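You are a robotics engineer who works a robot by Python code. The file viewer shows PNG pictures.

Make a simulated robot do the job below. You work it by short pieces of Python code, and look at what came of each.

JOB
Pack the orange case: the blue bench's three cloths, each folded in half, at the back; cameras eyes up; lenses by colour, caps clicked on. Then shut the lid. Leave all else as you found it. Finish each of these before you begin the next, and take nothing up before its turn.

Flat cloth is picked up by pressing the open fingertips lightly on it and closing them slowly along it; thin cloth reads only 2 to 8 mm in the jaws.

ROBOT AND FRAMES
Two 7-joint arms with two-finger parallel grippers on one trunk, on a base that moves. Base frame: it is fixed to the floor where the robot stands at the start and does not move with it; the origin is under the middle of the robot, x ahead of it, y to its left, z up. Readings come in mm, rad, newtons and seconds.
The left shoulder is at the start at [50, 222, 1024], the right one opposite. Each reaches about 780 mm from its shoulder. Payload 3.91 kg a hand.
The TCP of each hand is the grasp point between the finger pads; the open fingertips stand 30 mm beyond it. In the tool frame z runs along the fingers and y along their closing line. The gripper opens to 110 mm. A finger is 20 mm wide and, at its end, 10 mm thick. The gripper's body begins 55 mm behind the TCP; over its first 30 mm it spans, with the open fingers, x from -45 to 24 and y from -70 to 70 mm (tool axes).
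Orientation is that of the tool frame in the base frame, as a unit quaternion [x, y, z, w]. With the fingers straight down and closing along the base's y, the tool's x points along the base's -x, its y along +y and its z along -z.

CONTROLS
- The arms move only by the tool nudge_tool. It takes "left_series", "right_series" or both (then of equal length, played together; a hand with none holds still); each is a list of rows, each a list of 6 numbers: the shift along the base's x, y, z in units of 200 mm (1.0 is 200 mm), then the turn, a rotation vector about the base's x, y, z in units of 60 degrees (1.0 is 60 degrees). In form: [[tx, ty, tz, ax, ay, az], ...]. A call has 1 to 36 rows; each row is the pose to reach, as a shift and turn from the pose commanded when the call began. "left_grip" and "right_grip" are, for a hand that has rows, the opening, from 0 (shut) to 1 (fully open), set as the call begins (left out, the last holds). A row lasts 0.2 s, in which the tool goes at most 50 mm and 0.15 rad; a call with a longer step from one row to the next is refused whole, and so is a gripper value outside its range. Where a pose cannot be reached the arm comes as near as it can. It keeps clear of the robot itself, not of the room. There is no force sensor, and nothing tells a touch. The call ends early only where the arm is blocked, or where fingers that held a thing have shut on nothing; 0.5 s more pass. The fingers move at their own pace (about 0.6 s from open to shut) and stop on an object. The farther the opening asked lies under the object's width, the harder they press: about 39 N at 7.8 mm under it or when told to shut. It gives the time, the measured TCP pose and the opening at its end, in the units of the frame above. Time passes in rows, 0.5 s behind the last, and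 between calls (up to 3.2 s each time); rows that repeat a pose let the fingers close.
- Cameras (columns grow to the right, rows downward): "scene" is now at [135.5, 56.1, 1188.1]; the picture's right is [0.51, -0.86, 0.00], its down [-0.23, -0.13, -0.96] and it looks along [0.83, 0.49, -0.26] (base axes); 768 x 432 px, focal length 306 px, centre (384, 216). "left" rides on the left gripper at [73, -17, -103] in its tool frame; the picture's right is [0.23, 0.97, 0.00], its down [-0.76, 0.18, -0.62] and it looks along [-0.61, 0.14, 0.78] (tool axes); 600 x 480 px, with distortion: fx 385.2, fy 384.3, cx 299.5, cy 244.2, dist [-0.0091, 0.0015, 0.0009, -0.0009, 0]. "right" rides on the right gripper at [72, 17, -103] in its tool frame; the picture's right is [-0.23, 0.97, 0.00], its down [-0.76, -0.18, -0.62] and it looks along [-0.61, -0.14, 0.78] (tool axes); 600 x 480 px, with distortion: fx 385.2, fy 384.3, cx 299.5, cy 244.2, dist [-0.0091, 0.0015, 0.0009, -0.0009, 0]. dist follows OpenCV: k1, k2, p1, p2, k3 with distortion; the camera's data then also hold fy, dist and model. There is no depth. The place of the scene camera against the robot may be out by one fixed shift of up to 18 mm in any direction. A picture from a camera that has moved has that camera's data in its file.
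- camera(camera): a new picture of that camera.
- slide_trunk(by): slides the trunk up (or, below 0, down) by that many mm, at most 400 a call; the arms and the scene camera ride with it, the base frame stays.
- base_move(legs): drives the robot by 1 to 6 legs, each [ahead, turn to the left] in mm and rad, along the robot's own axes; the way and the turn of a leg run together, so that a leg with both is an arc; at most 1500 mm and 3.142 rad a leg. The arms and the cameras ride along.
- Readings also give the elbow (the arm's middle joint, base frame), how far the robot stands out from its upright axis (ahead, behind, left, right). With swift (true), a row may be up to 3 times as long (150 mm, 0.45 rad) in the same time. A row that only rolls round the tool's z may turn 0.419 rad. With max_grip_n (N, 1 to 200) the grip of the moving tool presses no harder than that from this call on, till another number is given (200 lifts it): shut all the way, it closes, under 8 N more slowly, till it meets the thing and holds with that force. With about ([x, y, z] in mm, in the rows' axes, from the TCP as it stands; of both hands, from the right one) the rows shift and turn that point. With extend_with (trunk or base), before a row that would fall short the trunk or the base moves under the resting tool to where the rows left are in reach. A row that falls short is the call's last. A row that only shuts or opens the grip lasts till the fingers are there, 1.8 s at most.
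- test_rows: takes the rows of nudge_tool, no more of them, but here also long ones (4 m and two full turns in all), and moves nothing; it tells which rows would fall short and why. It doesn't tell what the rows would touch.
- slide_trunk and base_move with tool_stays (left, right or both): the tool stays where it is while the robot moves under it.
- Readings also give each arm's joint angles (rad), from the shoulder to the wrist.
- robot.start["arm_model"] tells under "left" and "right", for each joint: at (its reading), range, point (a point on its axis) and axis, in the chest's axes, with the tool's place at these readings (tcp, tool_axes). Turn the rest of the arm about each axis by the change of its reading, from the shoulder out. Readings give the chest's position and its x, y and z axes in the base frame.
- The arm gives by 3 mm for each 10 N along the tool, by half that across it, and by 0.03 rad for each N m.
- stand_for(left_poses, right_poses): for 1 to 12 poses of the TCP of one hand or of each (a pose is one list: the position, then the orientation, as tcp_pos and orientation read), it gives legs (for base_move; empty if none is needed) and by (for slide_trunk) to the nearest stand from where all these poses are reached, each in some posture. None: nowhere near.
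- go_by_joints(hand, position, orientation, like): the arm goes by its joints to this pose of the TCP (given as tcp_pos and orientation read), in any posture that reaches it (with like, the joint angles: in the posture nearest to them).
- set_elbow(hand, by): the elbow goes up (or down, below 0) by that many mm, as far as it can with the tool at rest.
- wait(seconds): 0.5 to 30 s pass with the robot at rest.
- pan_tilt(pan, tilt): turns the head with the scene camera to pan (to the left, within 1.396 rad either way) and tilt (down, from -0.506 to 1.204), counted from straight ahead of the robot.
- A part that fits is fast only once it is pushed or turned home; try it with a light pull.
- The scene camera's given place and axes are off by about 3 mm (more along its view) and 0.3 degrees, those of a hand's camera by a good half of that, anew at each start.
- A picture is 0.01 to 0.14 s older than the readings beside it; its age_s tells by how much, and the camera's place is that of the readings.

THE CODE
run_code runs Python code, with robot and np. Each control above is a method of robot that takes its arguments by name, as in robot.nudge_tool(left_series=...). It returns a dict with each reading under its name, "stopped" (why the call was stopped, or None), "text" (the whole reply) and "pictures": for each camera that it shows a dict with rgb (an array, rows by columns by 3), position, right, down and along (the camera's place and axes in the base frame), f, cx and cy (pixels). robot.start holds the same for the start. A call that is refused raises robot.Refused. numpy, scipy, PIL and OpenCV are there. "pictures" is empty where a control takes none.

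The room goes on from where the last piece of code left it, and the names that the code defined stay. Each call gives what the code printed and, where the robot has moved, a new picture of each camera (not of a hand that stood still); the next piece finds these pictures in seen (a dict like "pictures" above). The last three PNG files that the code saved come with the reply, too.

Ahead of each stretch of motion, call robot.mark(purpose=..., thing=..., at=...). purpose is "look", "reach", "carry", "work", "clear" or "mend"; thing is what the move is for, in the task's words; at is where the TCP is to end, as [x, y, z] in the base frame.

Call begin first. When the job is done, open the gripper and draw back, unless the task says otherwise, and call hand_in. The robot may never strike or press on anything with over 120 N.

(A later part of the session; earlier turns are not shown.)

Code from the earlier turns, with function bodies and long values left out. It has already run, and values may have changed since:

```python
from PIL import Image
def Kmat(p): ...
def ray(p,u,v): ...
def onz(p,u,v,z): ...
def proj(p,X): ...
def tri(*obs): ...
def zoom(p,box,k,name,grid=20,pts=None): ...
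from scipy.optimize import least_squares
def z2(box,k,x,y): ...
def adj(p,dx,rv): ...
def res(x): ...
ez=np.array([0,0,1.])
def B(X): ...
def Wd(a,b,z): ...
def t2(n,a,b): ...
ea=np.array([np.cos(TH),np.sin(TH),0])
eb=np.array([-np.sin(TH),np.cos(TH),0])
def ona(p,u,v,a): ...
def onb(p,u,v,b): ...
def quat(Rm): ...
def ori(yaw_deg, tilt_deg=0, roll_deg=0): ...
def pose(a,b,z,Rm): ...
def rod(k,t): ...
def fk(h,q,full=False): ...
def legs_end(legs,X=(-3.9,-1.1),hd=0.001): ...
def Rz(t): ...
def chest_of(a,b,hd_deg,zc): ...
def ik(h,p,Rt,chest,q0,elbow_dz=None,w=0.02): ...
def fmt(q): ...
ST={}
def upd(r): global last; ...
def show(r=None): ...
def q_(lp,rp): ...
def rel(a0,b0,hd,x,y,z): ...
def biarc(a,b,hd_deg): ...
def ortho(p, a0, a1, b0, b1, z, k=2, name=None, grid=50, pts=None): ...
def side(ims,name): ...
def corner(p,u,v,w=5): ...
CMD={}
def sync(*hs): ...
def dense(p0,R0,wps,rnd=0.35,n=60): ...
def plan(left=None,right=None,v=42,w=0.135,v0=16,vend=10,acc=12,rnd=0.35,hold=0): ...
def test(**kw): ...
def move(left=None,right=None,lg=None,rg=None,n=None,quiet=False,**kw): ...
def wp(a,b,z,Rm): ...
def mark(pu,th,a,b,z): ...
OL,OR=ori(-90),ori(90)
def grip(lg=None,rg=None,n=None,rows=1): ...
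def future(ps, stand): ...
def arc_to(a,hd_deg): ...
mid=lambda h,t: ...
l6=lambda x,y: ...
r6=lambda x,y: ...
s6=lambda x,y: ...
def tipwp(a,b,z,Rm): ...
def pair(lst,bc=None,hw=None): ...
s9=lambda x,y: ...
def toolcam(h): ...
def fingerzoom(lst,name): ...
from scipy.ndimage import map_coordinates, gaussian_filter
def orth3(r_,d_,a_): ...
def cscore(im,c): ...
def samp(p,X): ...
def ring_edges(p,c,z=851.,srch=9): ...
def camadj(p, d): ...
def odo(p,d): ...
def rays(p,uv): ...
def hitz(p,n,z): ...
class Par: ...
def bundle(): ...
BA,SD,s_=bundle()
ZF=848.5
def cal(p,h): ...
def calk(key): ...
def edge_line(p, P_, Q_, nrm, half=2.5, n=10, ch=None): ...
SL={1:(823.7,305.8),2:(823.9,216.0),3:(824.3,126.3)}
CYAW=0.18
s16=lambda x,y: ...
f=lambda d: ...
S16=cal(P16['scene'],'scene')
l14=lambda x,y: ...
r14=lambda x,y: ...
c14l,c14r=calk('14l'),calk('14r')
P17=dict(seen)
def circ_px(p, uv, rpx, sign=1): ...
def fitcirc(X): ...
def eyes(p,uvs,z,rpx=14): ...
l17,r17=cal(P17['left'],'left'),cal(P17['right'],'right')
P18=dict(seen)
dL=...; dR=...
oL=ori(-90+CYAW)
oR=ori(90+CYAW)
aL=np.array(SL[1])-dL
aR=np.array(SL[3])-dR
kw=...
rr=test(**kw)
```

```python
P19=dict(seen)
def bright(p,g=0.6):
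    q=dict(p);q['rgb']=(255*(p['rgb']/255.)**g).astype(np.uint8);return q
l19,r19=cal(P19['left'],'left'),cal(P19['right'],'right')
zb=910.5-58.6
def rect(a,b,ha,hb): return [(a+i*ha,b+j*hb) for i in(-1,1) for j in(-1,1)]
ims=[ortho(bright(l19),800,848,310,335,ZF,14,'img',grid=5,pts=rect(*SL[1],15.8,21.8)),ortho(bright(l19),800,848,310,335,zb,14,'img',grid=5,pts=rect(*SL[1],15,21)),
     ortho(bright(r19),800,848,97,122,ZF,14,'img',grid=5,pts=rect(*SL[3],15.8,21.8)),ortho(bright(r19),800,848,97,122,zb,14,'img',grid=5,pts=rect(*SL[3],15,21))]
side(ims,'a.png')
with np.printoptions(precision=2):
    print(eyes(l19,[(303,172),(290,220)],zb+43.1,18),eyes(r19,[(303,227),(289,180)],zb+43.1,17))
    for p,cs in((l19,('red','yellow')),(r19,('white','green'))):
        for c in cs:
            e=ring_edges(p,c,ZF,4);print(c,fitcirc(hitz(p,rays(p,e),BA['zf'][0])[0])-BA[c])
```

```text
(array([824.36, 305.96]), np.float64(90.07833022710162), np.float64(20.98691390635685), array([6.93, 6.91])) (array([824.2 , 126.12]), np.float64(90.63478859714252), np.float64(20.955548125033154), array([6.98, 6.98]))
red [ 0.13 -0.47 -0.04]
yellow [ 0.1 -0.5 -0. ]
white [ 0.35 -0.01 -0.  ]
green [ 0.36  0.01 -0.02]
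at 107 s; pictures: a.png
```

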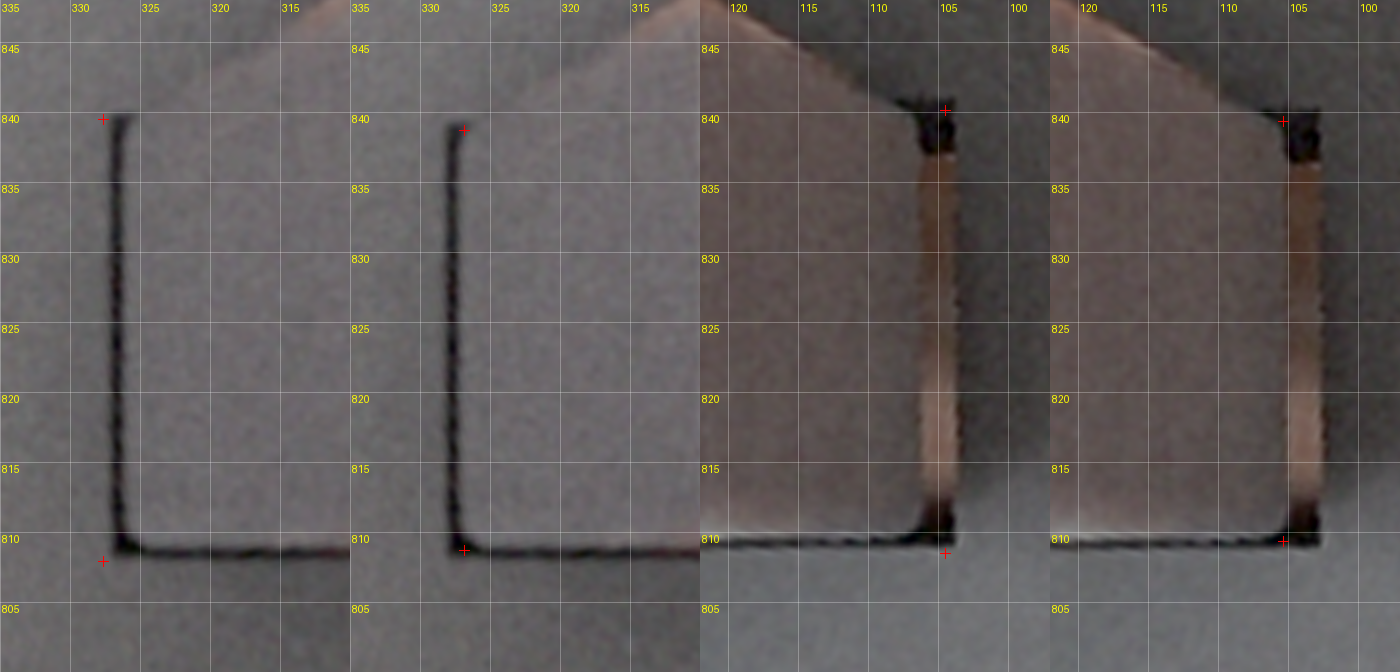

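```python
def rel_wp(h,da,db,dz,dyaw=0): return (CMD[h][0]+Wd(da,db,dz),Rz(np.radians(dyaw))@CMD[h][1])
mark("carry","cameras",*aL,883.5)
move(left=[rel_wp('left',-.2,-.9,-1.5),rel_wp('left',-.2,-.9,-9)],right=[rel_wp('right',.3,-.3,-1.5,-.4),rel_wp('right',.3,-.3,-9,-.4)],v=3,v0=1.5,vend=3,acc=1,rnd=0)
ez_=[(ST[h]['p']-CMD[h][0])[2] for h in('left','right')]
if max(ez_)<1.5:
    move(left=[rel_wp('left',0,0,-18)],right=[rel_wp('right',0,0,-18)],v=7,v0=5,vend=3,acc=3)
```

```text
t 108.3 stopped None {"left joints allow a turn about the tool's z of": [2.269, -3.84], "right joints allow a turn about the tool's z of": [3.84, -2.269]}
  left [823.8 305.5 901.3] z-axis [  -0.3    0.  -100. ] y-axis [100.   -0.   -0.3] w 29.3 [ 1.34  0.30 -1.49  1.14  1.37 -1.50 -0.73]
  right [825.1 126.5 902.1] z-axis [   0.1   -0.2 -100. ] y-axis [-100.     0.2   -0.1] w 29.3 [ 1.32  0.28 -1.45  1.13  1.33 -1.51 -0.74]
  base [279.7 216.7] -0.32 chest [ 284.7  216.5 1182.4] out [600.0, 290.0, 360.0, 350.0] head [-0.002, 0.799]
  err left [ 0.6 -0.1 -0.2] [ 0.3  2.8 -3.4] rows 4
  err right [0.1 0.2 0.6] [-1.6 -1.2  2. ] rows 4
t 109.3 stopped None {"left joints allow a turn about the tool's z of": [2.269, -3.84], "right joints allow a turn about the tool's z of": [3.84, -2.269]}
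  left [823.4 305.4 885.7] z-axis [  -0.2   -0.1 -100. ] y-axis [100.    0.3  -0.2] w 29.3 [ 1.31  0.29 -1.49  1.12  1.35 -1.46 -0.74]
  right [825.3 126.3 885.9] z-axis [   0.3   -0.  -100. ] y-axis [-100.     0.2   -0.3] w 29.3 [ 1.31  0.27 -1.48  1.10  1.34 -1.47 -0.75]
  base [279.7 216.7] -0.32 chest [ 284.   216.5 1183.3] out [600.0, 290.0, 360.0, 350.0] head [-0.002, 0.798]
  err left [ 0.3 -0.2  2.2] [-1.2  1.6 -0.6] rows 4
  err right [0.2 0.1 2.4] [-0.3 -2.8  2. ] rows 4
at 109 s; pictures: scene, right, left
```

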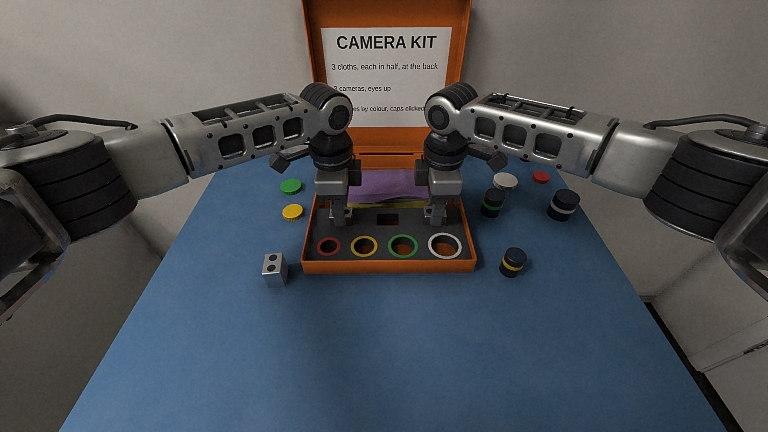

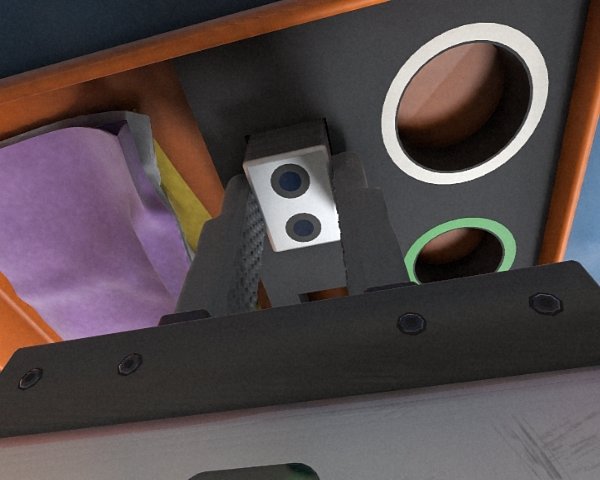

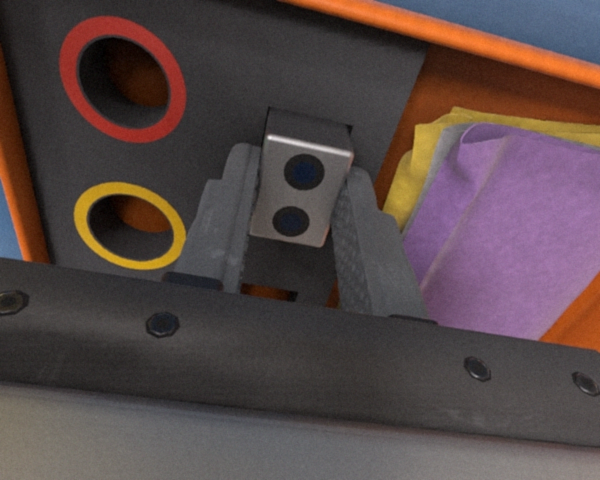

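```python
mark("clear","cameras",824,306,930)
grip(58,52,n=20)
oL=ori(-90+6.75)
kw=dict(left=[wp(823.5,305.5,930,ori(-90)),wp(715,405,935,oL),wp(711.3,408.8,908,oL)],right=[wp(825,126.3,932,OR),wp(730,5,945,OR),wp(723.5,0,925,OR)],v=38,v0=10,vend=8,acc=8)
rr=test(**kw)
mark("reach","cameras",711.3,408.8,908)
if 'every row is in reach' in rr['text']: move(**kw)
```

```text
t 109.9 stopped None {"left joints allow a turn about the tool's z of": [2.269, -3.84], "right joints allow a turn about the tool's z of": [3.84, -2.269]}
  left [823.3 305.6 883.3] z-axis [  -0.    -0.3 -100. ] y-axis [100.    0.3  -0. ] w 58.2 [ 1.31  0.29 -1.49  1.12  1.35 -1.46 -0.73]
  right [825.2 126.7 883.7] z-axis [   0.2    0.1 -100. ] y-axis [-100.     0.    -0.2] w 52.4 [ 1.31  0.27 -1.49  1.10  1.34 -1.46 -0.75]
  base [279.7 216.7] -0.32 chest [ 284.5  216.6 1183. ] out [600.0, 290.0, 360.0, 350.0] head [-0.002, 0.799]
  err left [ 0.1 -0.1 -0.2]
  err right [0.1 0.4 0.2]
9 rows: every row is in reach
t 112.2 stopped None {"left joints allow a turn about the tool's z of": [2.443, -3.491], "right joints allow a turn about the tool's z of": [3.665, -2.269]}
  left [711.2 408.8 907.8] z-axis [  -0.4   -0.4 -100. ] y-axis [99.3 11.5 -0.5] w 58.2 [ 1.28  0.83 -1.48  1.84  1.35 -1.50 -0.44]
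  right [723.3   0.5 925.5] z-axis [   0.3   -0.  -100. ] y-axis [-100.     0.    -0.3] w 52.4 [ 1.30  0.86 -1.44  1.80  1.38 -1.53 -0.64]
  base [279.7 216.7] -0.32 chest [ 284.6  216.5 1182.5] out [500.0, 290.0, 490.0, 500.0] head [-0.002, 0.799]
  err left [-0.1 -0.  -0.2] [-4.   4.5 -2.4] rows 9
  err right [-0.2  0.5  0.5] [-0.3 -2.8 -0.2] rows 9
at 112 s; pictures: scene, right, left
```

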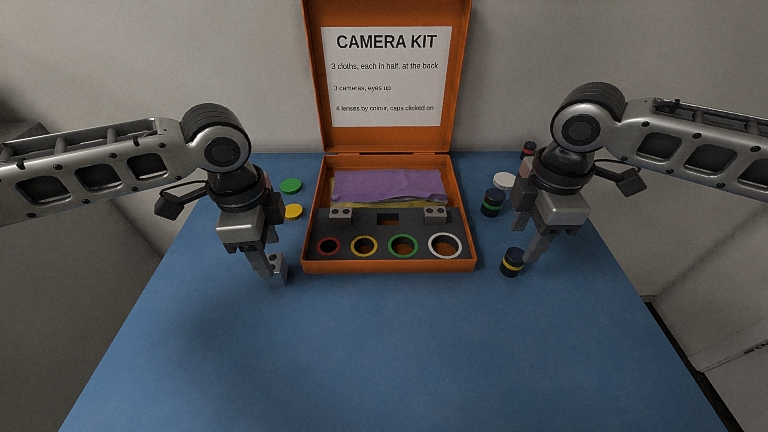

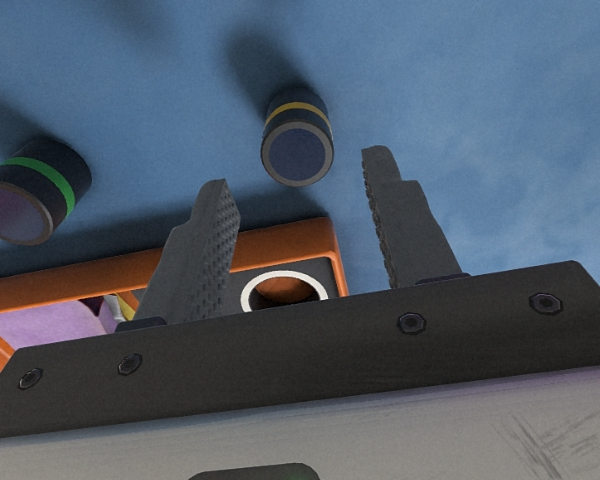

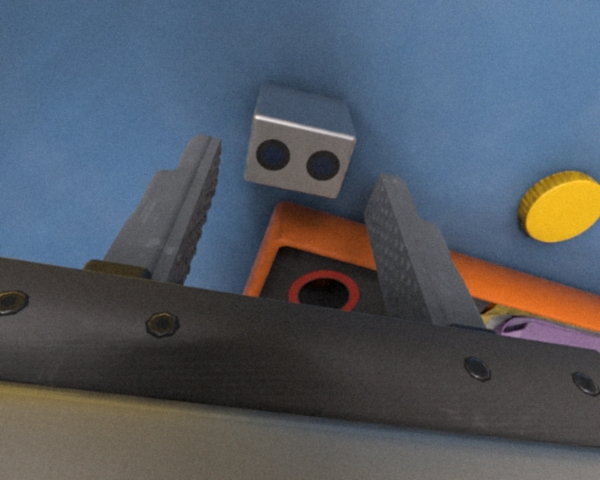

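```python
P20=dict(seen)
e=eyes(cal(P20['left'],'left'),[(323,165),(273,154)],864.1,16);print(e)
sync('left')
mark("reach","cameras",*e[0],879.5)
oL=ori(-90+e[1])
move(left=[wp(*e[0],879.5,oL)],v=16,v0=10,vend=6,acc=5)
r=grip(lg=0,n=20)
pic=robot.camera(camera='left')['pictures']['left']
e2=eyes(cal(pic,'left'),[tuple(proj(cal(pic,'left'),Wd(*(e[0]+s_*10.5*np.array([np.cos(np.radians(e[1])),np.sin(np.radians(e[1]))])),864.1))) for s_ in(1,-1)],864.1,18);print(e2)
oT=ST['left']['R'].T@(Wd(*e2[0],821.1)-ST['left']['p']);print('bottom centre in tool',oT)
if 40<ST['left']['w']<43:
    o2=ori(0+CYAW);tgt=Wd(*SL[2],ZF+3.3)-o2@oT
    kw=dict(left=[wp(712,408,948,ori(-80)),(tgt+[0,0,45],o2),(tgt,o2)],v=36,v0=10,vend=5,acc=7,w=0.14)
    rr=test(**kw)
    mark("carry","cameras",*B(tgt))
    if 'every row is in reach' in rr['text']: move(**kw)
```

```text
(array([711.4, 408.9]), np.float64(6.787105447928345), np.float64(21.039111727704448), array([6.9, 6.9]))
t 113.1 stopped None {"left joints allow a turn about the tool's z of": [2.618, -3.491]}
  left [711.7 409.1 879.8] z-axis [   0.3    0.5 -100. ] y-axis [99.2 12.4  0.4] w 58.2 [ 1.23  0.81 -1.51  1.81  1.29 -1.45 -0.43]
  right [723.5   0.5 925.8] z-axis [   0.3   -0.  -100. ] y-axis [-100.     0.    -0.3] w 52.4 [ 1.30  0.86 -1.44  1.80  1.38 -1.54 -0.64]
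  base [279.7 216.7] -0.32 chest [ 284.6  216.6 1182.5] out [500.0, 290.0, 490.0, 500.0] head [-0.002, 0.799]
  err left [0.2 0.1 0.3] [ 5.5 -3.2  5.8] rows 3
t 114.3 stopped None {"left joints allow a turn about the tool's z of": [2.618, -3.491]}
  left [711.6 408.9 880. ] z-axis [   0.3    0.5 -100. ] y-axis [99.2 12.4  0.4] w 41.3 [ 1.23  0.81 -1.51  1.81  1.29 -1.45 -0.43]
  right [723.4   0.5 925.7] z-axis [   0.3   -0.  -100. ] y-axis [-100.     0.    -0.3] w 52.4 [ 1.30  0.86 -1.44  1.80  1.38 -1.54 -0.64]
  base [279.7 216.7] -0.32 chest [ 284.6  216.5 1182.5] out [500.0, 290.0, 490.0, 500.0] head [-0.002, 0.799]
  err left [ 0.2 -0.1  0.5]
(array([712.1, 408.7]), np.float64(7.0764172709125885), np.float64(21.067782300208577), array([6.9, 6.9]))
bottom centre in tool [-0.6  0.3 58.9]
16 rows: every row is in reach
t 118.2 stopped None {"left joints allow a turn about the tool's z of": [3.84, -2.094]}
  left [823.5 215.7 910.8] z-axis [  -0.2    0.2 -100. ] y-axis [ -0.9 100.    0.2] w 41.3 [ 1.33  0.03 -1.42  0.92  1.29 -1.54  0.89]
  right [723.5   0.4 925.7] z-axis [   0.3   -0.  -100. ] y-axis [-100.     0.    -0.3] w 52.4 [ 1.30  0.86 -1.44  1.80  1.38 -1.54 -0.64]
  base [279.7 216.7] -0.32 chest [ 284.6  216.5 1182.3] out [590.0, 290.0, 290.0, 500.0] head [-0.002, 0.799]
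  err left [ 0.2 -0.   0.1] [2.2 1.8 5.7] rows 16
at 118 s; pictures: scene, left
```

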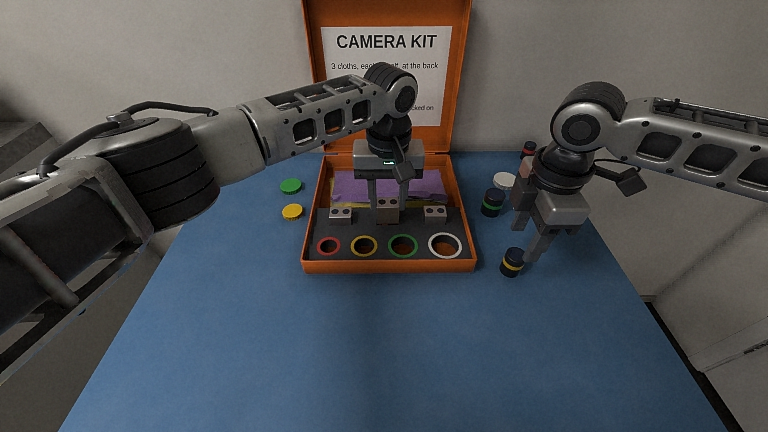

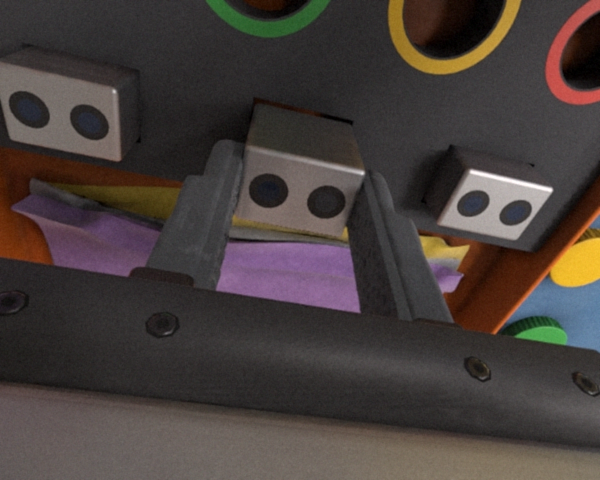

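```python
P21=dict(seen);l21=cal(P21['left'],'left');zb=ST['left']['p'][2]-58.9
ims=[ortho(bright(l21),800,822,186,246,ZF,16,'img',grid=5,pts=rect(*SL[2],15.8,21.8)),ortho(bright(l21),800,822,186,246,zb,16,'img',grid=5,pts=rect(*SL[2],15,21))]
o=Image.new('RGB',(ims[0].width,ims[0].height*2));o.paste(ims[0],(0,0));o.paste(ims[1],(0,ims[0].height));o.save('a.png')
with np.printoptions(precision=2):
    print(eyes(l21,[(325,201),(268,190)],zb+43.0,18))
    for c in ('yellow','green'):
        e=ring_edges(l21,c,ZF,4)
        if e is not None: print(c,fitcirc(hitz(l21,rays(l21,e),BA['zf'][0])[0])-BA[c])
    print('slot1 cam',eyes(l21,[(515,213),(473,203)],870.3,14),'slot3 cam',eyes(l21,[(89,121),(29,109)],870.3,19))
```

```text
(array([823.44, 215.59]), np.float64(90.60265000951571), np.float64(21.040296397913256), array([6.93, 6.92]))
yellow [-0.4  -0.65  0.  ]
slot1 cam (array([823.25, 305.01]), np.float64(90.28571174804813), np.float64(20.951922260968534), array([6.87, 6.87])) slot3 cam (array([824.6 , 124.79]), np.float64(90.28028214461443), np.float64(21.079636934847926), array([6.92, 6.94]))
at 118 s; pictures: a.png
```

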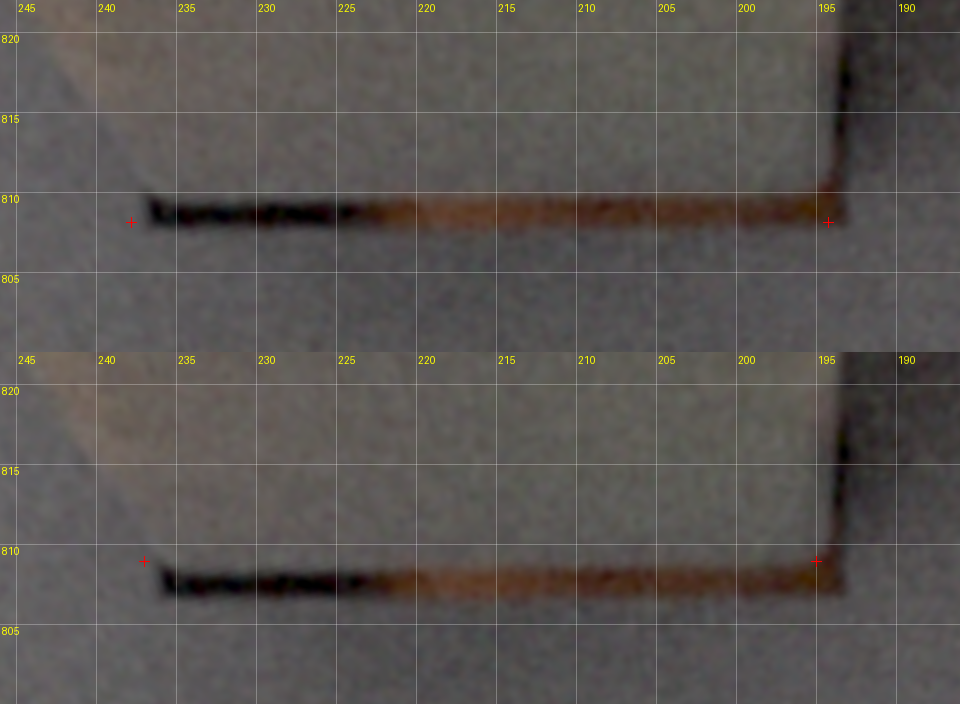

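```python
mark("carry","cameras",823.5,215.4,885.5)
move(left=[rel_wp('left',.1,-.3,-1.5,-.35),rel_wp('left',.1,-.3,-9,-.35)],v=3,v0=2,vend=3,acc=1,rnd=0)
if (ST['left']['p']-CMD['left'][0])[2]<1.5:
    move(left=[rel_wp('left',0,0,885.0-CMD['left'][0][2])],v=7,v0=5,vend=3,acc=3)
```

```text
t 119.2 stopped None {"left joints allow a turn about the tool's z of": [3.84, -2.094]}
  left [823.8 215.2 901.6] z-axis [  -0.2    0.2 -100. ] y-axis [ -0.1 100.    0.2] w 41.3 [ 1.32  0.02 -1.42  0.90  1.29 -1.52  0.87]
  right [723.5   0.4 925.7] z-axis [   0.3   -0.  -100. ] y-axis [-100.     0.    -0.3] w 52.4 [ 1.30  0.86 -1.44  1.80  1.38 -1.54 -0.64]
  base [279.7 216.7] -0.32 chest [ 284.7  216.5 1182.3] out [590.0, 290.0, 290.0, 500.0] head [-0.002, 0.799]
  err left [ 0.4 -0.2 -0.1] [2.2 1.7 3.9] rows 4
t 120.1 stopped None {"left joints allow a turn about the tool's z of": [3.84, -2.094]}
  left [823.7 215.4 885.9] z-axis [  -0.2    0.2 -100. ] y-axis [ -0.1 100.    0.2] w 41.3 [ 1.29  0.01 -1.43  0.87  1.27 -1.50  0.86]
  right [723.4   0.4 925.8] z-axis [   0.3   -0.  -100. ] y-axis [-100.     0.    -0.3] w 52.4 [ 1.30  0.86 -1.44  1.80  1.38 -1.54 -0.64]
  base [279.7 216.7] -0.32 chest [ 284.5  216.6 1182.4] out [590.0, 290.0, 290.0, 500.0] head [-0.002, 0.799]
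  err left [ 0.3 -0.1  0.9] [2.2 1.7 3.9] rows 3
at 120 s; pictures: scene, left
```

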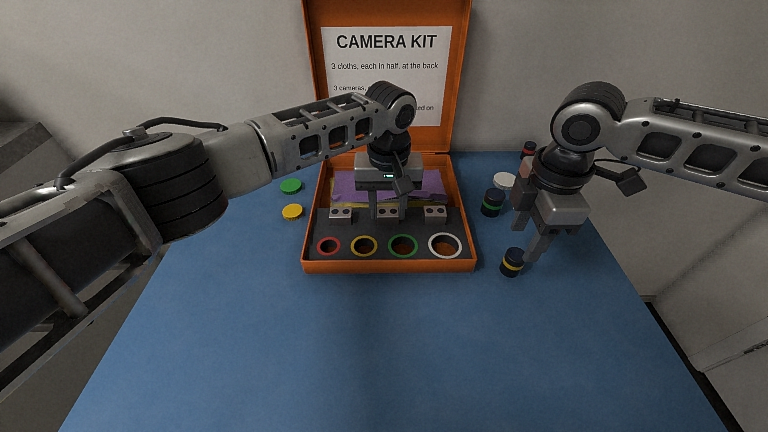

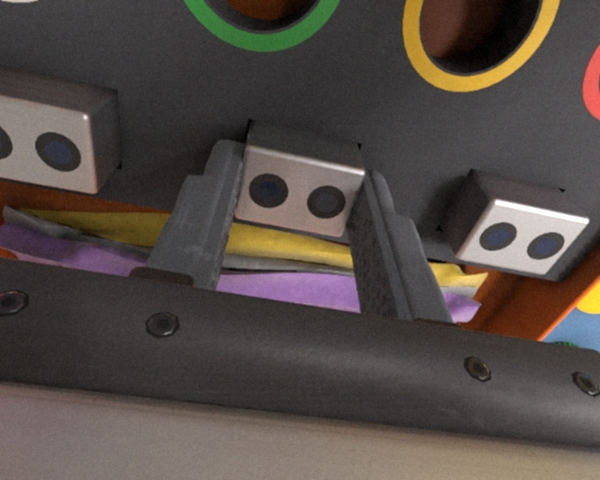

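```python
r20,l20=cal(P20['right'],'right'),cal(P20['left'],'left');l18=cal(P18['left'],'left');r18=cal(P18['right'],'right')
def circ_edges(p,a,b,z,r_,half=2.,arc=(0,360),n=48,sign=0,minc=4):
    th=np.radians(np.linspace(*arc,n,endpoint=False));ro=np.linspace(r_-half,r_+half,41)
    X=(a+np.cos(th)[:,None]*ro)[...,None]*ea+(b+np.sin(th)[:,None]*ro)[...,None]*eb+z*ez
    V=samp(p,X);pts=[]
    for t in range(n):
        if np.isnan(V[t]).any(): continue
        d=np.gradient(gaussian_filter(V[t],(2.0,0)),axis=0);g=np.linalg.norm(d,axis=1)
        if sign: g=g*(np.sign(d.sum(1))==sign)
        i=g.argmax()
        if i<3 or i>37 or g[i]*10/half<minc: continue
        w=np.clip(g-.6*g.max(),0,None);w[np.abs(np.arange(41)-i)>8]=0
        pts.append(proj(p,(X[t]*w[:,None]).sum(0)/w.sum()))
    return np.array(pts)
def multi_circ(cams,v0,half=2.,fixz=False,fixr=False,arcs=None,sign=0,its=3):
    v=np.array(v0,float)
    for it in range(its):
        N=[]
        for i,p in enumerate(cams):
            e=circ_edges(p,*v,half=half if it==0 else max(1.2,half*.6),arc=arcs[i] if arcs else(0,360),sign=sign);N.append(rays(p,e) if len(e)>5 else None)
        def f(u):
            r=[(np.hypot(*(hitz(p,n,u[2])[0]-u[:2]).T)-u[3]) for p,n in zip(cams,N) if n is not None]
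            return np.concatenate(r+[[(u[2]-v0[2])*(100 if fixz else .01),(u[3]-v0[3])*(100 if fixr else .01)]])
        s_=least_squares(f,v,loss='cauchy',f_scale=.25);v=s_.x
    return v,round(float(np.median(np.abs(s_.fun))),2),[0 if n is None else len(n) for n in N]
def circpts(v,n=24): return [(v[0]+v[3]*np.cos(t),v[1]+v[3]*np.sin(t)) for t in np.linspace(0,2*np.pi,n,endpoint=False)]
def showc(cams,v,name,m=10,k=6,g=.7):
    side([ortho(bright(p,g),v[0]-v[3]-m,v[0]+v[3]+m,v[1]-v[3]-m,v[1]+v[3]+m,v[2],k,'img',grid=10,pts=circpts(v,12)) for p in cams],name)
showc([r20,r17,c14l,S16],(723.5,0,869,17),'a.png')
showc([l17,l18,l20,S16],(864,415,830,19.5),'b.png')
showc([r20,r17,r18,S16],(882,-3,869,20),'c.png')
```

```text
at 120 s; pictures: a.png, b.png, c.png
```

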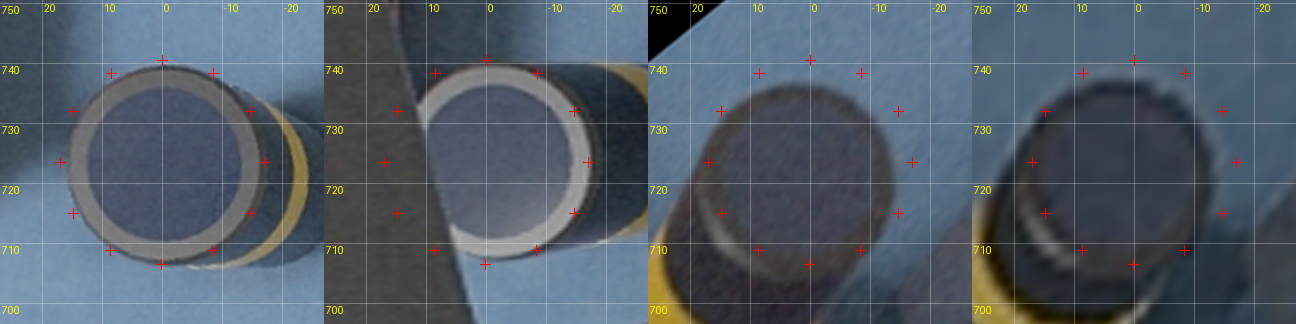

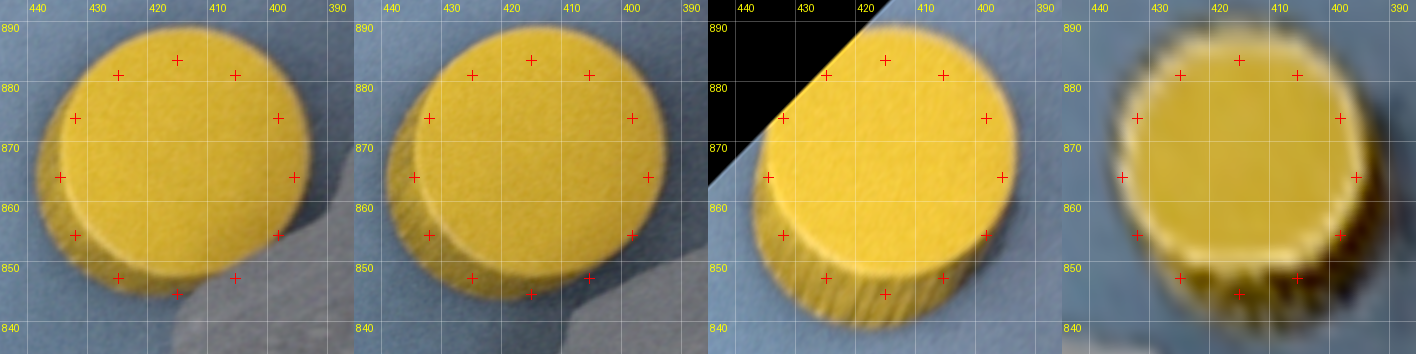

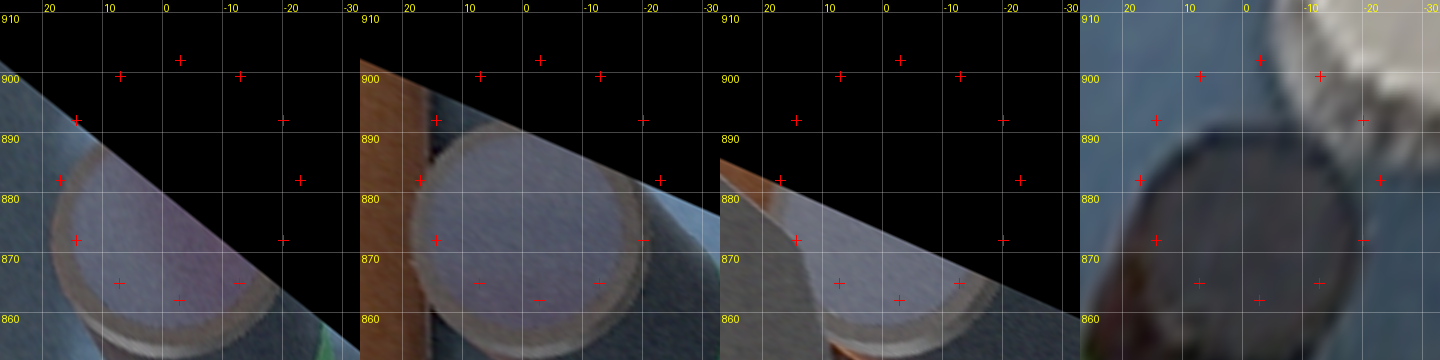

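```python
with np.printoptions(precision=2):
    yl=multi_circ([r20,r17,c14l],(723.2,1.2,866.5,13),half=1.8);print('yellow glass',yl)
    print('yellow rim',multi_circ([r20,r17,c14l,S16],(*yl[0][:3],16.5),half=1.8,arcs=[(0,180),(-10,40),(-100,40),(-100,60)]))
    gl=multi_circ([r20,r17,r18],(874.5,0.5,866.5,16),half=1.8);print('green glass',gl)
    yc=multi_circ([l17,l18,l20,S16],(868.3,413.8,830,20.7),half=2,arcs=[(-110,50),(-110,50),(-110,20),(-70,100)]);print('yellow cap',yc)
for k,v in{'white lens':(866,-143,866.5,23),'red lens':(1046,-137,866.5,14),'white cap':(963,-60,830,27),'red cap':(978,-148,830,18),'green cap':(952,437,830,24)}.items():
    globals()['im_'+k.replace(' ','')]=ortho(bright(S16),v[0]-45,v[0]+45,v[1]-40,v[1]+40,v[2],4.5,'img',grid=10,pts=circpts(v,12))
side([im_whitelens,im_redlens,im_whitecap,im_redcap,im_greencap],'a.png')
zoom(bright(r20),(240,70,360,200),7,'b.png',pts=proj(r20,[Wd(yl[0][0]+17*np.cos(t),yl[0][1]+17*np.sin(t),z) for z in(821,yl[0][2]) for t in np.linspace(0,6.28,16)]))
```

```text
yellow glass (array([723.29,   0.56, 866.93,  13.02]), 0.09, [48, 45, 45])
yellow rim (array([722.97,   0.86, 866.42,  16.51]), 0.19, [48, 48, 48, 48])
green glass (array([871.84,  -2.02, 870.69,  15.88]), 0.19, [28, 40, 23])
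yellow cap (array([867.86, 413.98, 830.43,  20.76]), 0.11, [48, 48, 44, 48])
at 120 s; pictures: a.png, b.png
```

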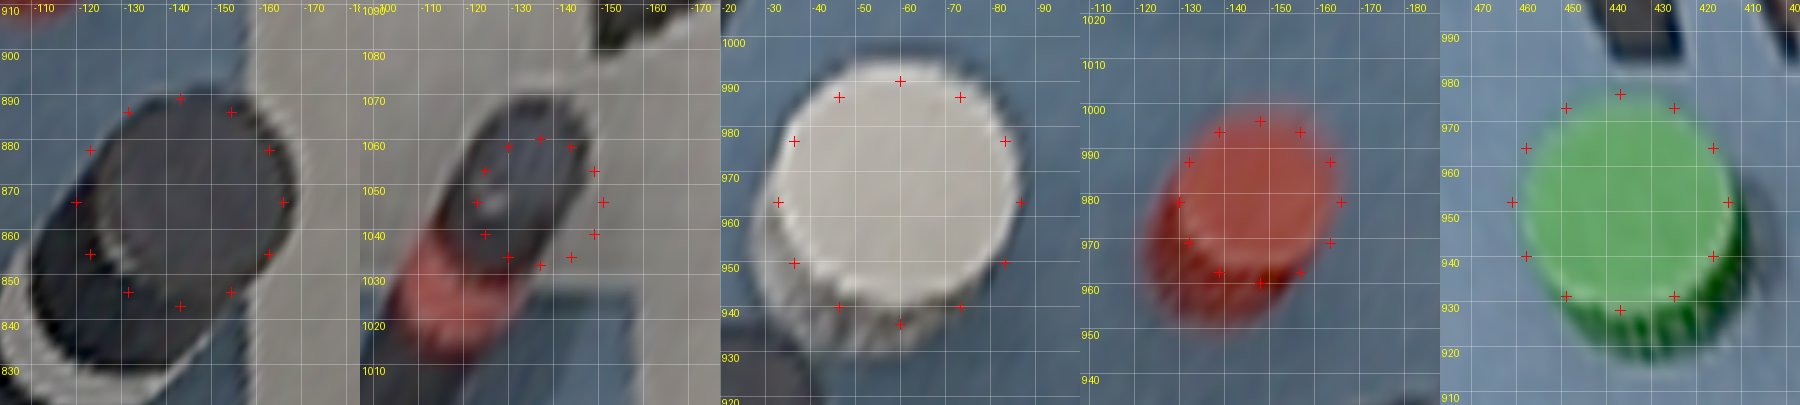

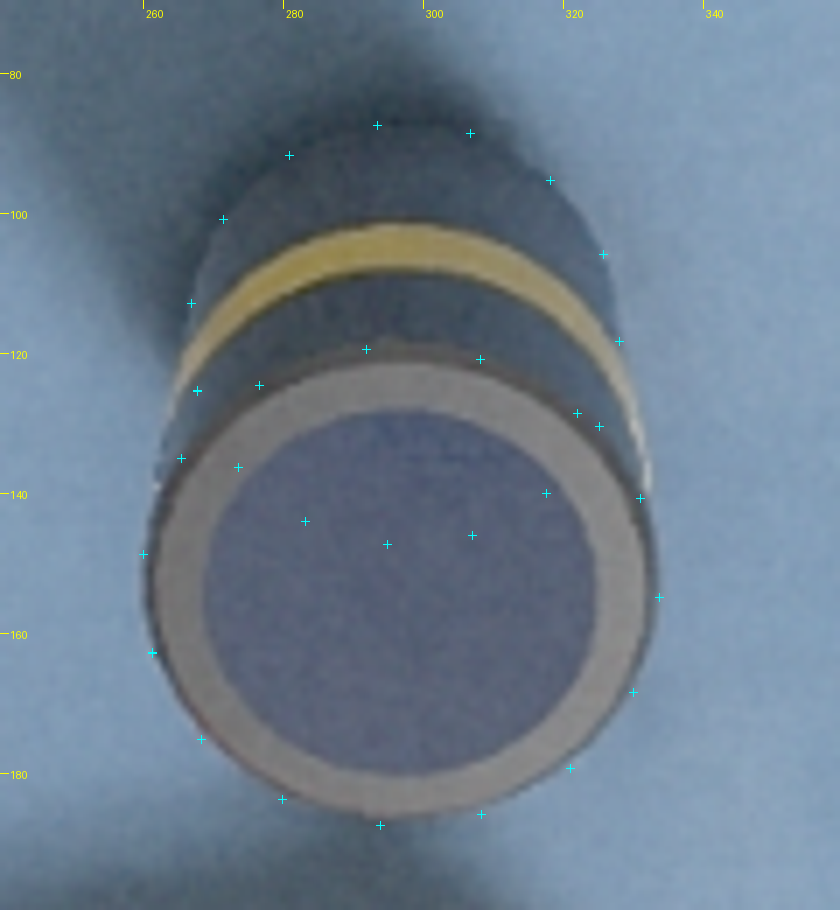

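```python
mark("clear","cameras",824,216,935)
grip(lg=53,n=20)
sync('right')
O0=ori(0)
kw=dict(left=[wp(823.6,215.4,935,O0),wp(862,400,945,O0),wp(867.9,414,885,O0)],right=[wp(723.3,.5,925,OR),wp(723.3,.6,910,OR),wp(723.3,.6,882,OR)],v=38,v0=10,vend=8,acc=8)
rr=test(**kw)
mark("reach","yellow lens",723.3,.6,882)
if 'every row is in reach' in rr['text']:
    move(**kw)
    grip(rg=0,n=20)
```

```text
t 120.6 stopped None {"left joints allow a turn about the tool's z of": [3.84, -2.094]}
  left [823.7 215.4 884.8] z-axis [  -0.2    0.4 -100. ] y-axis [ -0.1 100.    0.4] w 53.3 [ 1.29  0.01 -1.43  0.87  1.27 -1.50  0.86]
  right [723.4   0.4 925.7] z-axis [   0.3   -0.  -100. ] y-axis [-100.     0.    -0.3] w 52.4 [ 1.30  0.86 -1.44  1.80  1.38 -1.54 -0.64]
  base [279.7 216.7] -0.32 chest [ 284.6  216.5 1182.3] out [590.0, 290.0, 290.0, 500.0] head [-0.002, 0.799]
  err left [ 0.3 -0.1 -0.2]
11 rows: every row is in reach
t 123.3 stopped None {"left joints allow a turn about the tool's z of": [3.491, -2.443], "right joints allow a turn about the tool's z of": [3.665, -2.269]}
  left [868.1 414.4 885.2] z-axis [   0.     0.4 -100. ] y-axis [ -0.1 100.    0.4] w 53.3 [ 1.30  0.40 -1.40  0.91  1.33 -1.47  0.50]
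  right [723.4   0.3 881.3] z-axis [   0.2    0.1 -100. ] y-axis [-100.     0.    -0.2] w 52.4 [ 1.22  0.84 -1.48  1.75  1.31 -1.45 -0.65]
  base [279.7 216.7] -0.32 chest [ 284.5  216.6 1182.7] out [630.0, 290.0, 390.0, 490.0] head [-0.002, 0.799]
  err left [0.2 0.4 0.2] [ 4.  -0.5  0.9] rows 11
  err right [ 0.1 -0.3 -0.7] [ 1.2 -1.6 -0.2] rows 11
t 124.6 stopped None {"right joints allow a turn about the tool's z of": [3.665, -2.269]}
  left [868.1 414.  885.2] z-axis [   0.     0.4 -100. ] y-axis [ -0.1 100.    0.4] w 53.3 [ 1.30  0.40 -1.40  0.91  1.33 -1.47  0.51]
  right [723.8   0.5 881.5] z-axis [  -0.3    0.  -100. ] y-axis [-100.     0.     0.3] w 32.9 [ 1.22  0.83 -1.48  1.75  1.31 -1.45 -0.66]
  base [279.7 216.7] -0.32 chest [ 284.6  216.5 1182.7] out [630.0, 290.0, 390.0, 490.0] head [-0.002, 0.799]
  err right [ 0.5 -0.1 -0.5]
at 125 s; pictures: scene, right, left
```

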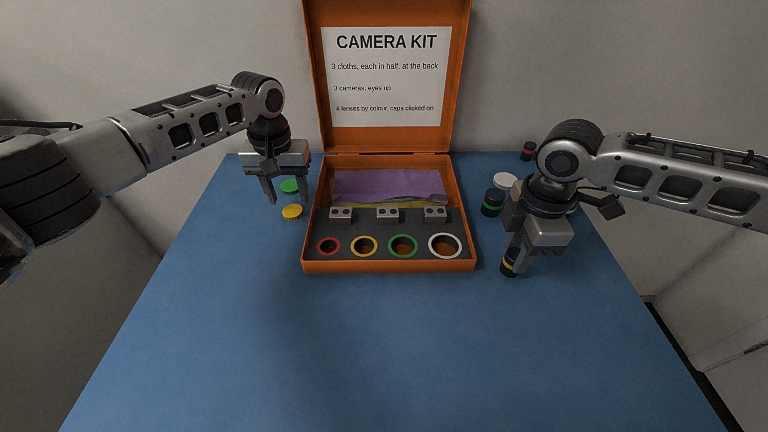

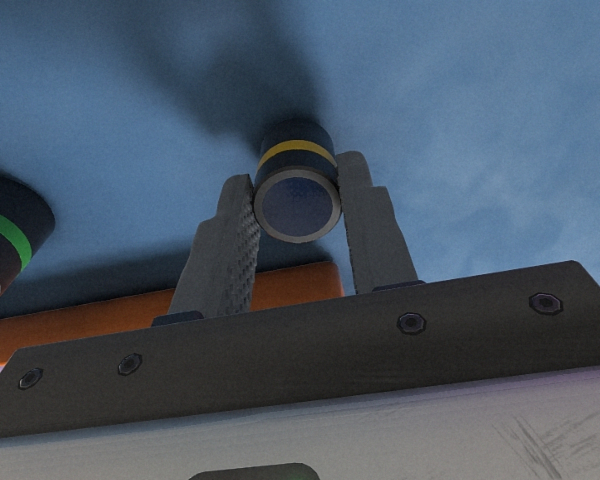

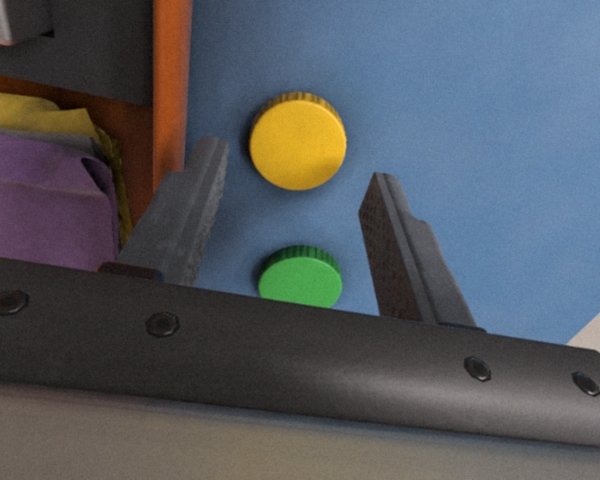

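```python
P22=dict(seen);r22,l22=cal(P22['right'],'right'),cal(P22['left'],'left')
with np.printoptions(precision=2):
    gl_=multi_circ([r22],(723.6,.6,866.9,13),half=1.5,fixz=True);print('glass',gl_)
    yc2=multi_circ([l22],(867.9,414,830.4,20.76),half=2,fixz=True,arcs=[(-80,80)],fixr=True);print('cap',yc2)
    print('cap all',multi_circ([l22,l18,l17],(867.9,414,830.4,20.76),half=2,arcs=[(-100,100),(-110,50),(-110,50)]))
    gc=multi_circ([l22,l17,S16],(952,436.5,830.4,23.7),half=2.5,arcs=[(120,240),(120,270),(-80,100)],fixz=True,fixr=True);print('green cap',gc)
oT=ST['right']['R'].T@(Wd(*gl_[0][:2],821.)-ST['right']['p']);print(oT)
tgt=Wd(*BA['yellow'][:2],ZF+3.3)-OR@oT
sync('left')
kw=dict(right=[wp(724,2,945,OR),(tgt+[0,0,42],OR),(tgt,OR)],left=[wp(*yc2[0][:2],875,O0),wp(*yc2[0][:2],858,O0),wp(*yc2[0][:2],852.2,O0)],v=36,v0=10,vend=5,acc=7)
rr=test(**kw)
mark("carry","yellow lens",*B(tgt))
if 'every row is in reach' in rr['text']: move(**kw)
```

```text
glass (array([723.4 ,   0.7 , 866.9 ,  13.07]), 0.06, [48])
cap (array([867.3 , 413.9 , 830.4 ,  20.76]), 0.04, [48])
cap all (array([867.81, 413.98, 830.81,  20.59]), 0.11, [48, 48, 48])
green cap (array([950.36, 434.95, 830.4 ,  23.7 ]), 0.39, [48, 48, 33])
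[-0.1  0.3 60.5]
13 rows: every row is in reach
t 127.6 stopped None {"left joints allow a turn about the tool's z of": [3.491, -2.618], "right joints allow a turn about the tool's z of": [3.491, -2.443]}
  left [867.2 413.6 852.4] z-axis [   0.     0.4 -100. ] y-axis [ -0.1 100.    0.4] w 53.3 [ 1.24  0.37 -1.40  0.85  1.31 -1.41  0.48]
  right [758.8 259.1 911.5] z-axis [  -0.3    0.  -100. ] y-axis [-100.     0.     0.3] w 32.9 [ 1.33  0.03 -1.50  1.19  1.33 -1.55 -0.42]
  base [279.7 216.7] -0.32 chest [ 284.7  216.5 1182.3] out [630.0, 290.0, 380.0, 290.0] head [-0.002, 0.799]
  err left [-0.1 -0.3  0.2] [ 4.  -0.5  0.9] rows 13
  err right [ 0.5 -0.3 -0.8] [ 0.3  2.8 -0.2] rows 13
at 128 s; pictures: scene, right, left
```

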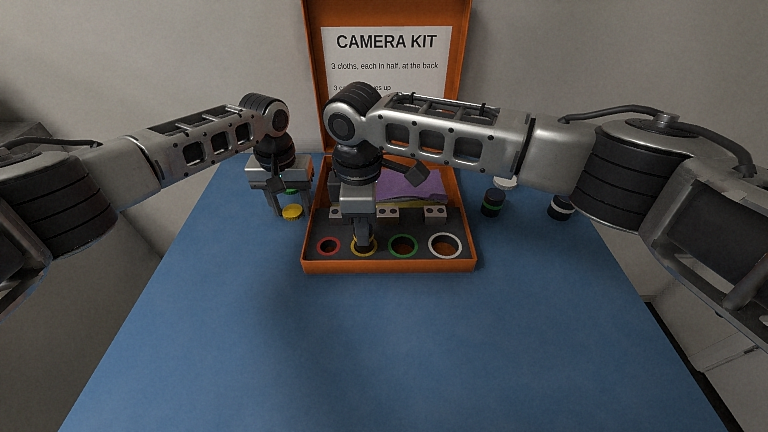

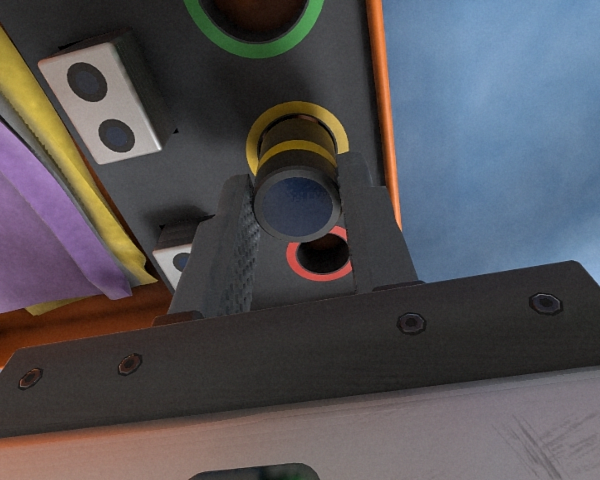

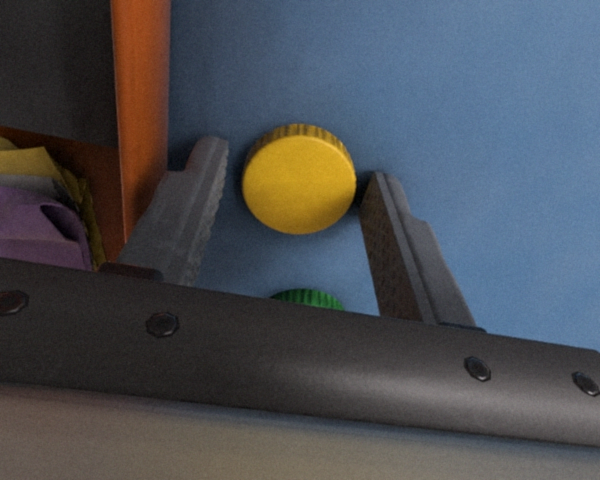

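```python
P23=dict(seen);r23,l23=cal(P23['right'],'right'),cal(P23['left'],'left')
ZR=float(BA['zf'][0])
with np.printoptions(precision=2):
    ztop=ST['right']['p'][2]-14.6
    g_=multi_circ([r23],(758.4,259.4,ztop,13),half=1.5,fixz=True);print('glass',g_)
    rg_=multi_circ([r23],(*BA['yellow'][:2],ZR,BA['yellow'][2]),half=1.8,fixz=True,fixr=True,arcs=[(170,370)]);print('ring',rg_)
    print('hole',multi_circ([r23],(*rg_[0][:2],ZR,18.2),half=1.,fixz=True,arcs=[(220,320)]))
    d=rg_[0][:2]-g_[0][:2];print(d)
zoom(bright(r23),(230,85,370,250),6,'a.png')
if np.linalg.norm(d)<2:
    mark("carry","yellow lens",758,259.5,887)
    move(right=[rel_wp('right',*d,-1.2),rel_wp('right',*d,-9)],v=3,v0=2,vend=3,acc=1,rnd=0)
    e_=(ST['right']['p']-CMD['right'][0])[2]
    if e_<0.8:
        move(right=[rel_wp('right',0,0,887.2-CMD['right'][0][2])],left=[rel_wp('left',0,0,0)],lg=0,n=30,v=6,v0=5,vend=3,acc=3,hold=2)
```

```text
glass (array([758.34, 259.5 , 896.9 ,  13.07]), 0.08, [48])
ring (array([758.43, 259.86, 848.64,  24.1 ]), 0.05, [48])
hole (array([758.43, 259.86, 848.64,  18.91]), 0.04, [48])
[0.08 0.37]
t 128.9 stopped None {"right joints allow a turn about the tool's z of": [3.491, -2.443]}
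  left [867.1 413.7 852.6] z-axis [   0.     0.4 -100. ] y-axis [ -0.1 100.    0.4] w 53.3 [ 1.25  0.37 -1.40  0.85  1.31 -1.41  0.48]
  right [758.7 259.3 902.6] z-axis [  -0.3    0.  -100. ] y-axis [-100.     0.     0.3] w 32.9 [ 1.32  0.02 -1.50  1.18  1.32 -1.53 -0.43]
  base [279.7 216.7] -0.32 chest [ 284.6  216.5 1182.3] out [630.0, 290.0, 380.0, 290.0] head [-0.002, 0.799]
  err right [ 0.3 -0.4 -0.7] [ 0.3  2.8 -0.2] rows 4
t 129.9 stopped None {"left joints allow a turn about the tool's z of": [3.491, -2.618], "right joints allow a turn about the tool's z of": [3.491, -2.443]}
  left [867.3 414.3 852.7] z-axis [  -0.1   -0.6 -100. ] y-axis [ -0.1 100.   -0.6] w 40.6 [ 1.24  0.37 -1.40  0.85  1.31 -1.41  0.47]
  right [758.6 259.7 887.5] z-axis [  -0.3    0.  -100. ] y-axis [-100.     0.     0.3] w 32.6 [ 1.29  0.02 -1.52  1.15  1.30 -1.50 -0.44]
  base [279.7 216.7] -0.32 chest [ 284.5  216.6 1182.3] out [630.0, 290.0, 380.0, 290.0] head [-0.002, 0.799]
  err left [-0.   0.4  0.5] [-6.   0.7  0.9] rows 5
  err right [ 0.2 -0.1  0.3] [ 0.3  2.8 -0.2] rows 5
at 130 s; pictures: scene, right, left, a.png
```

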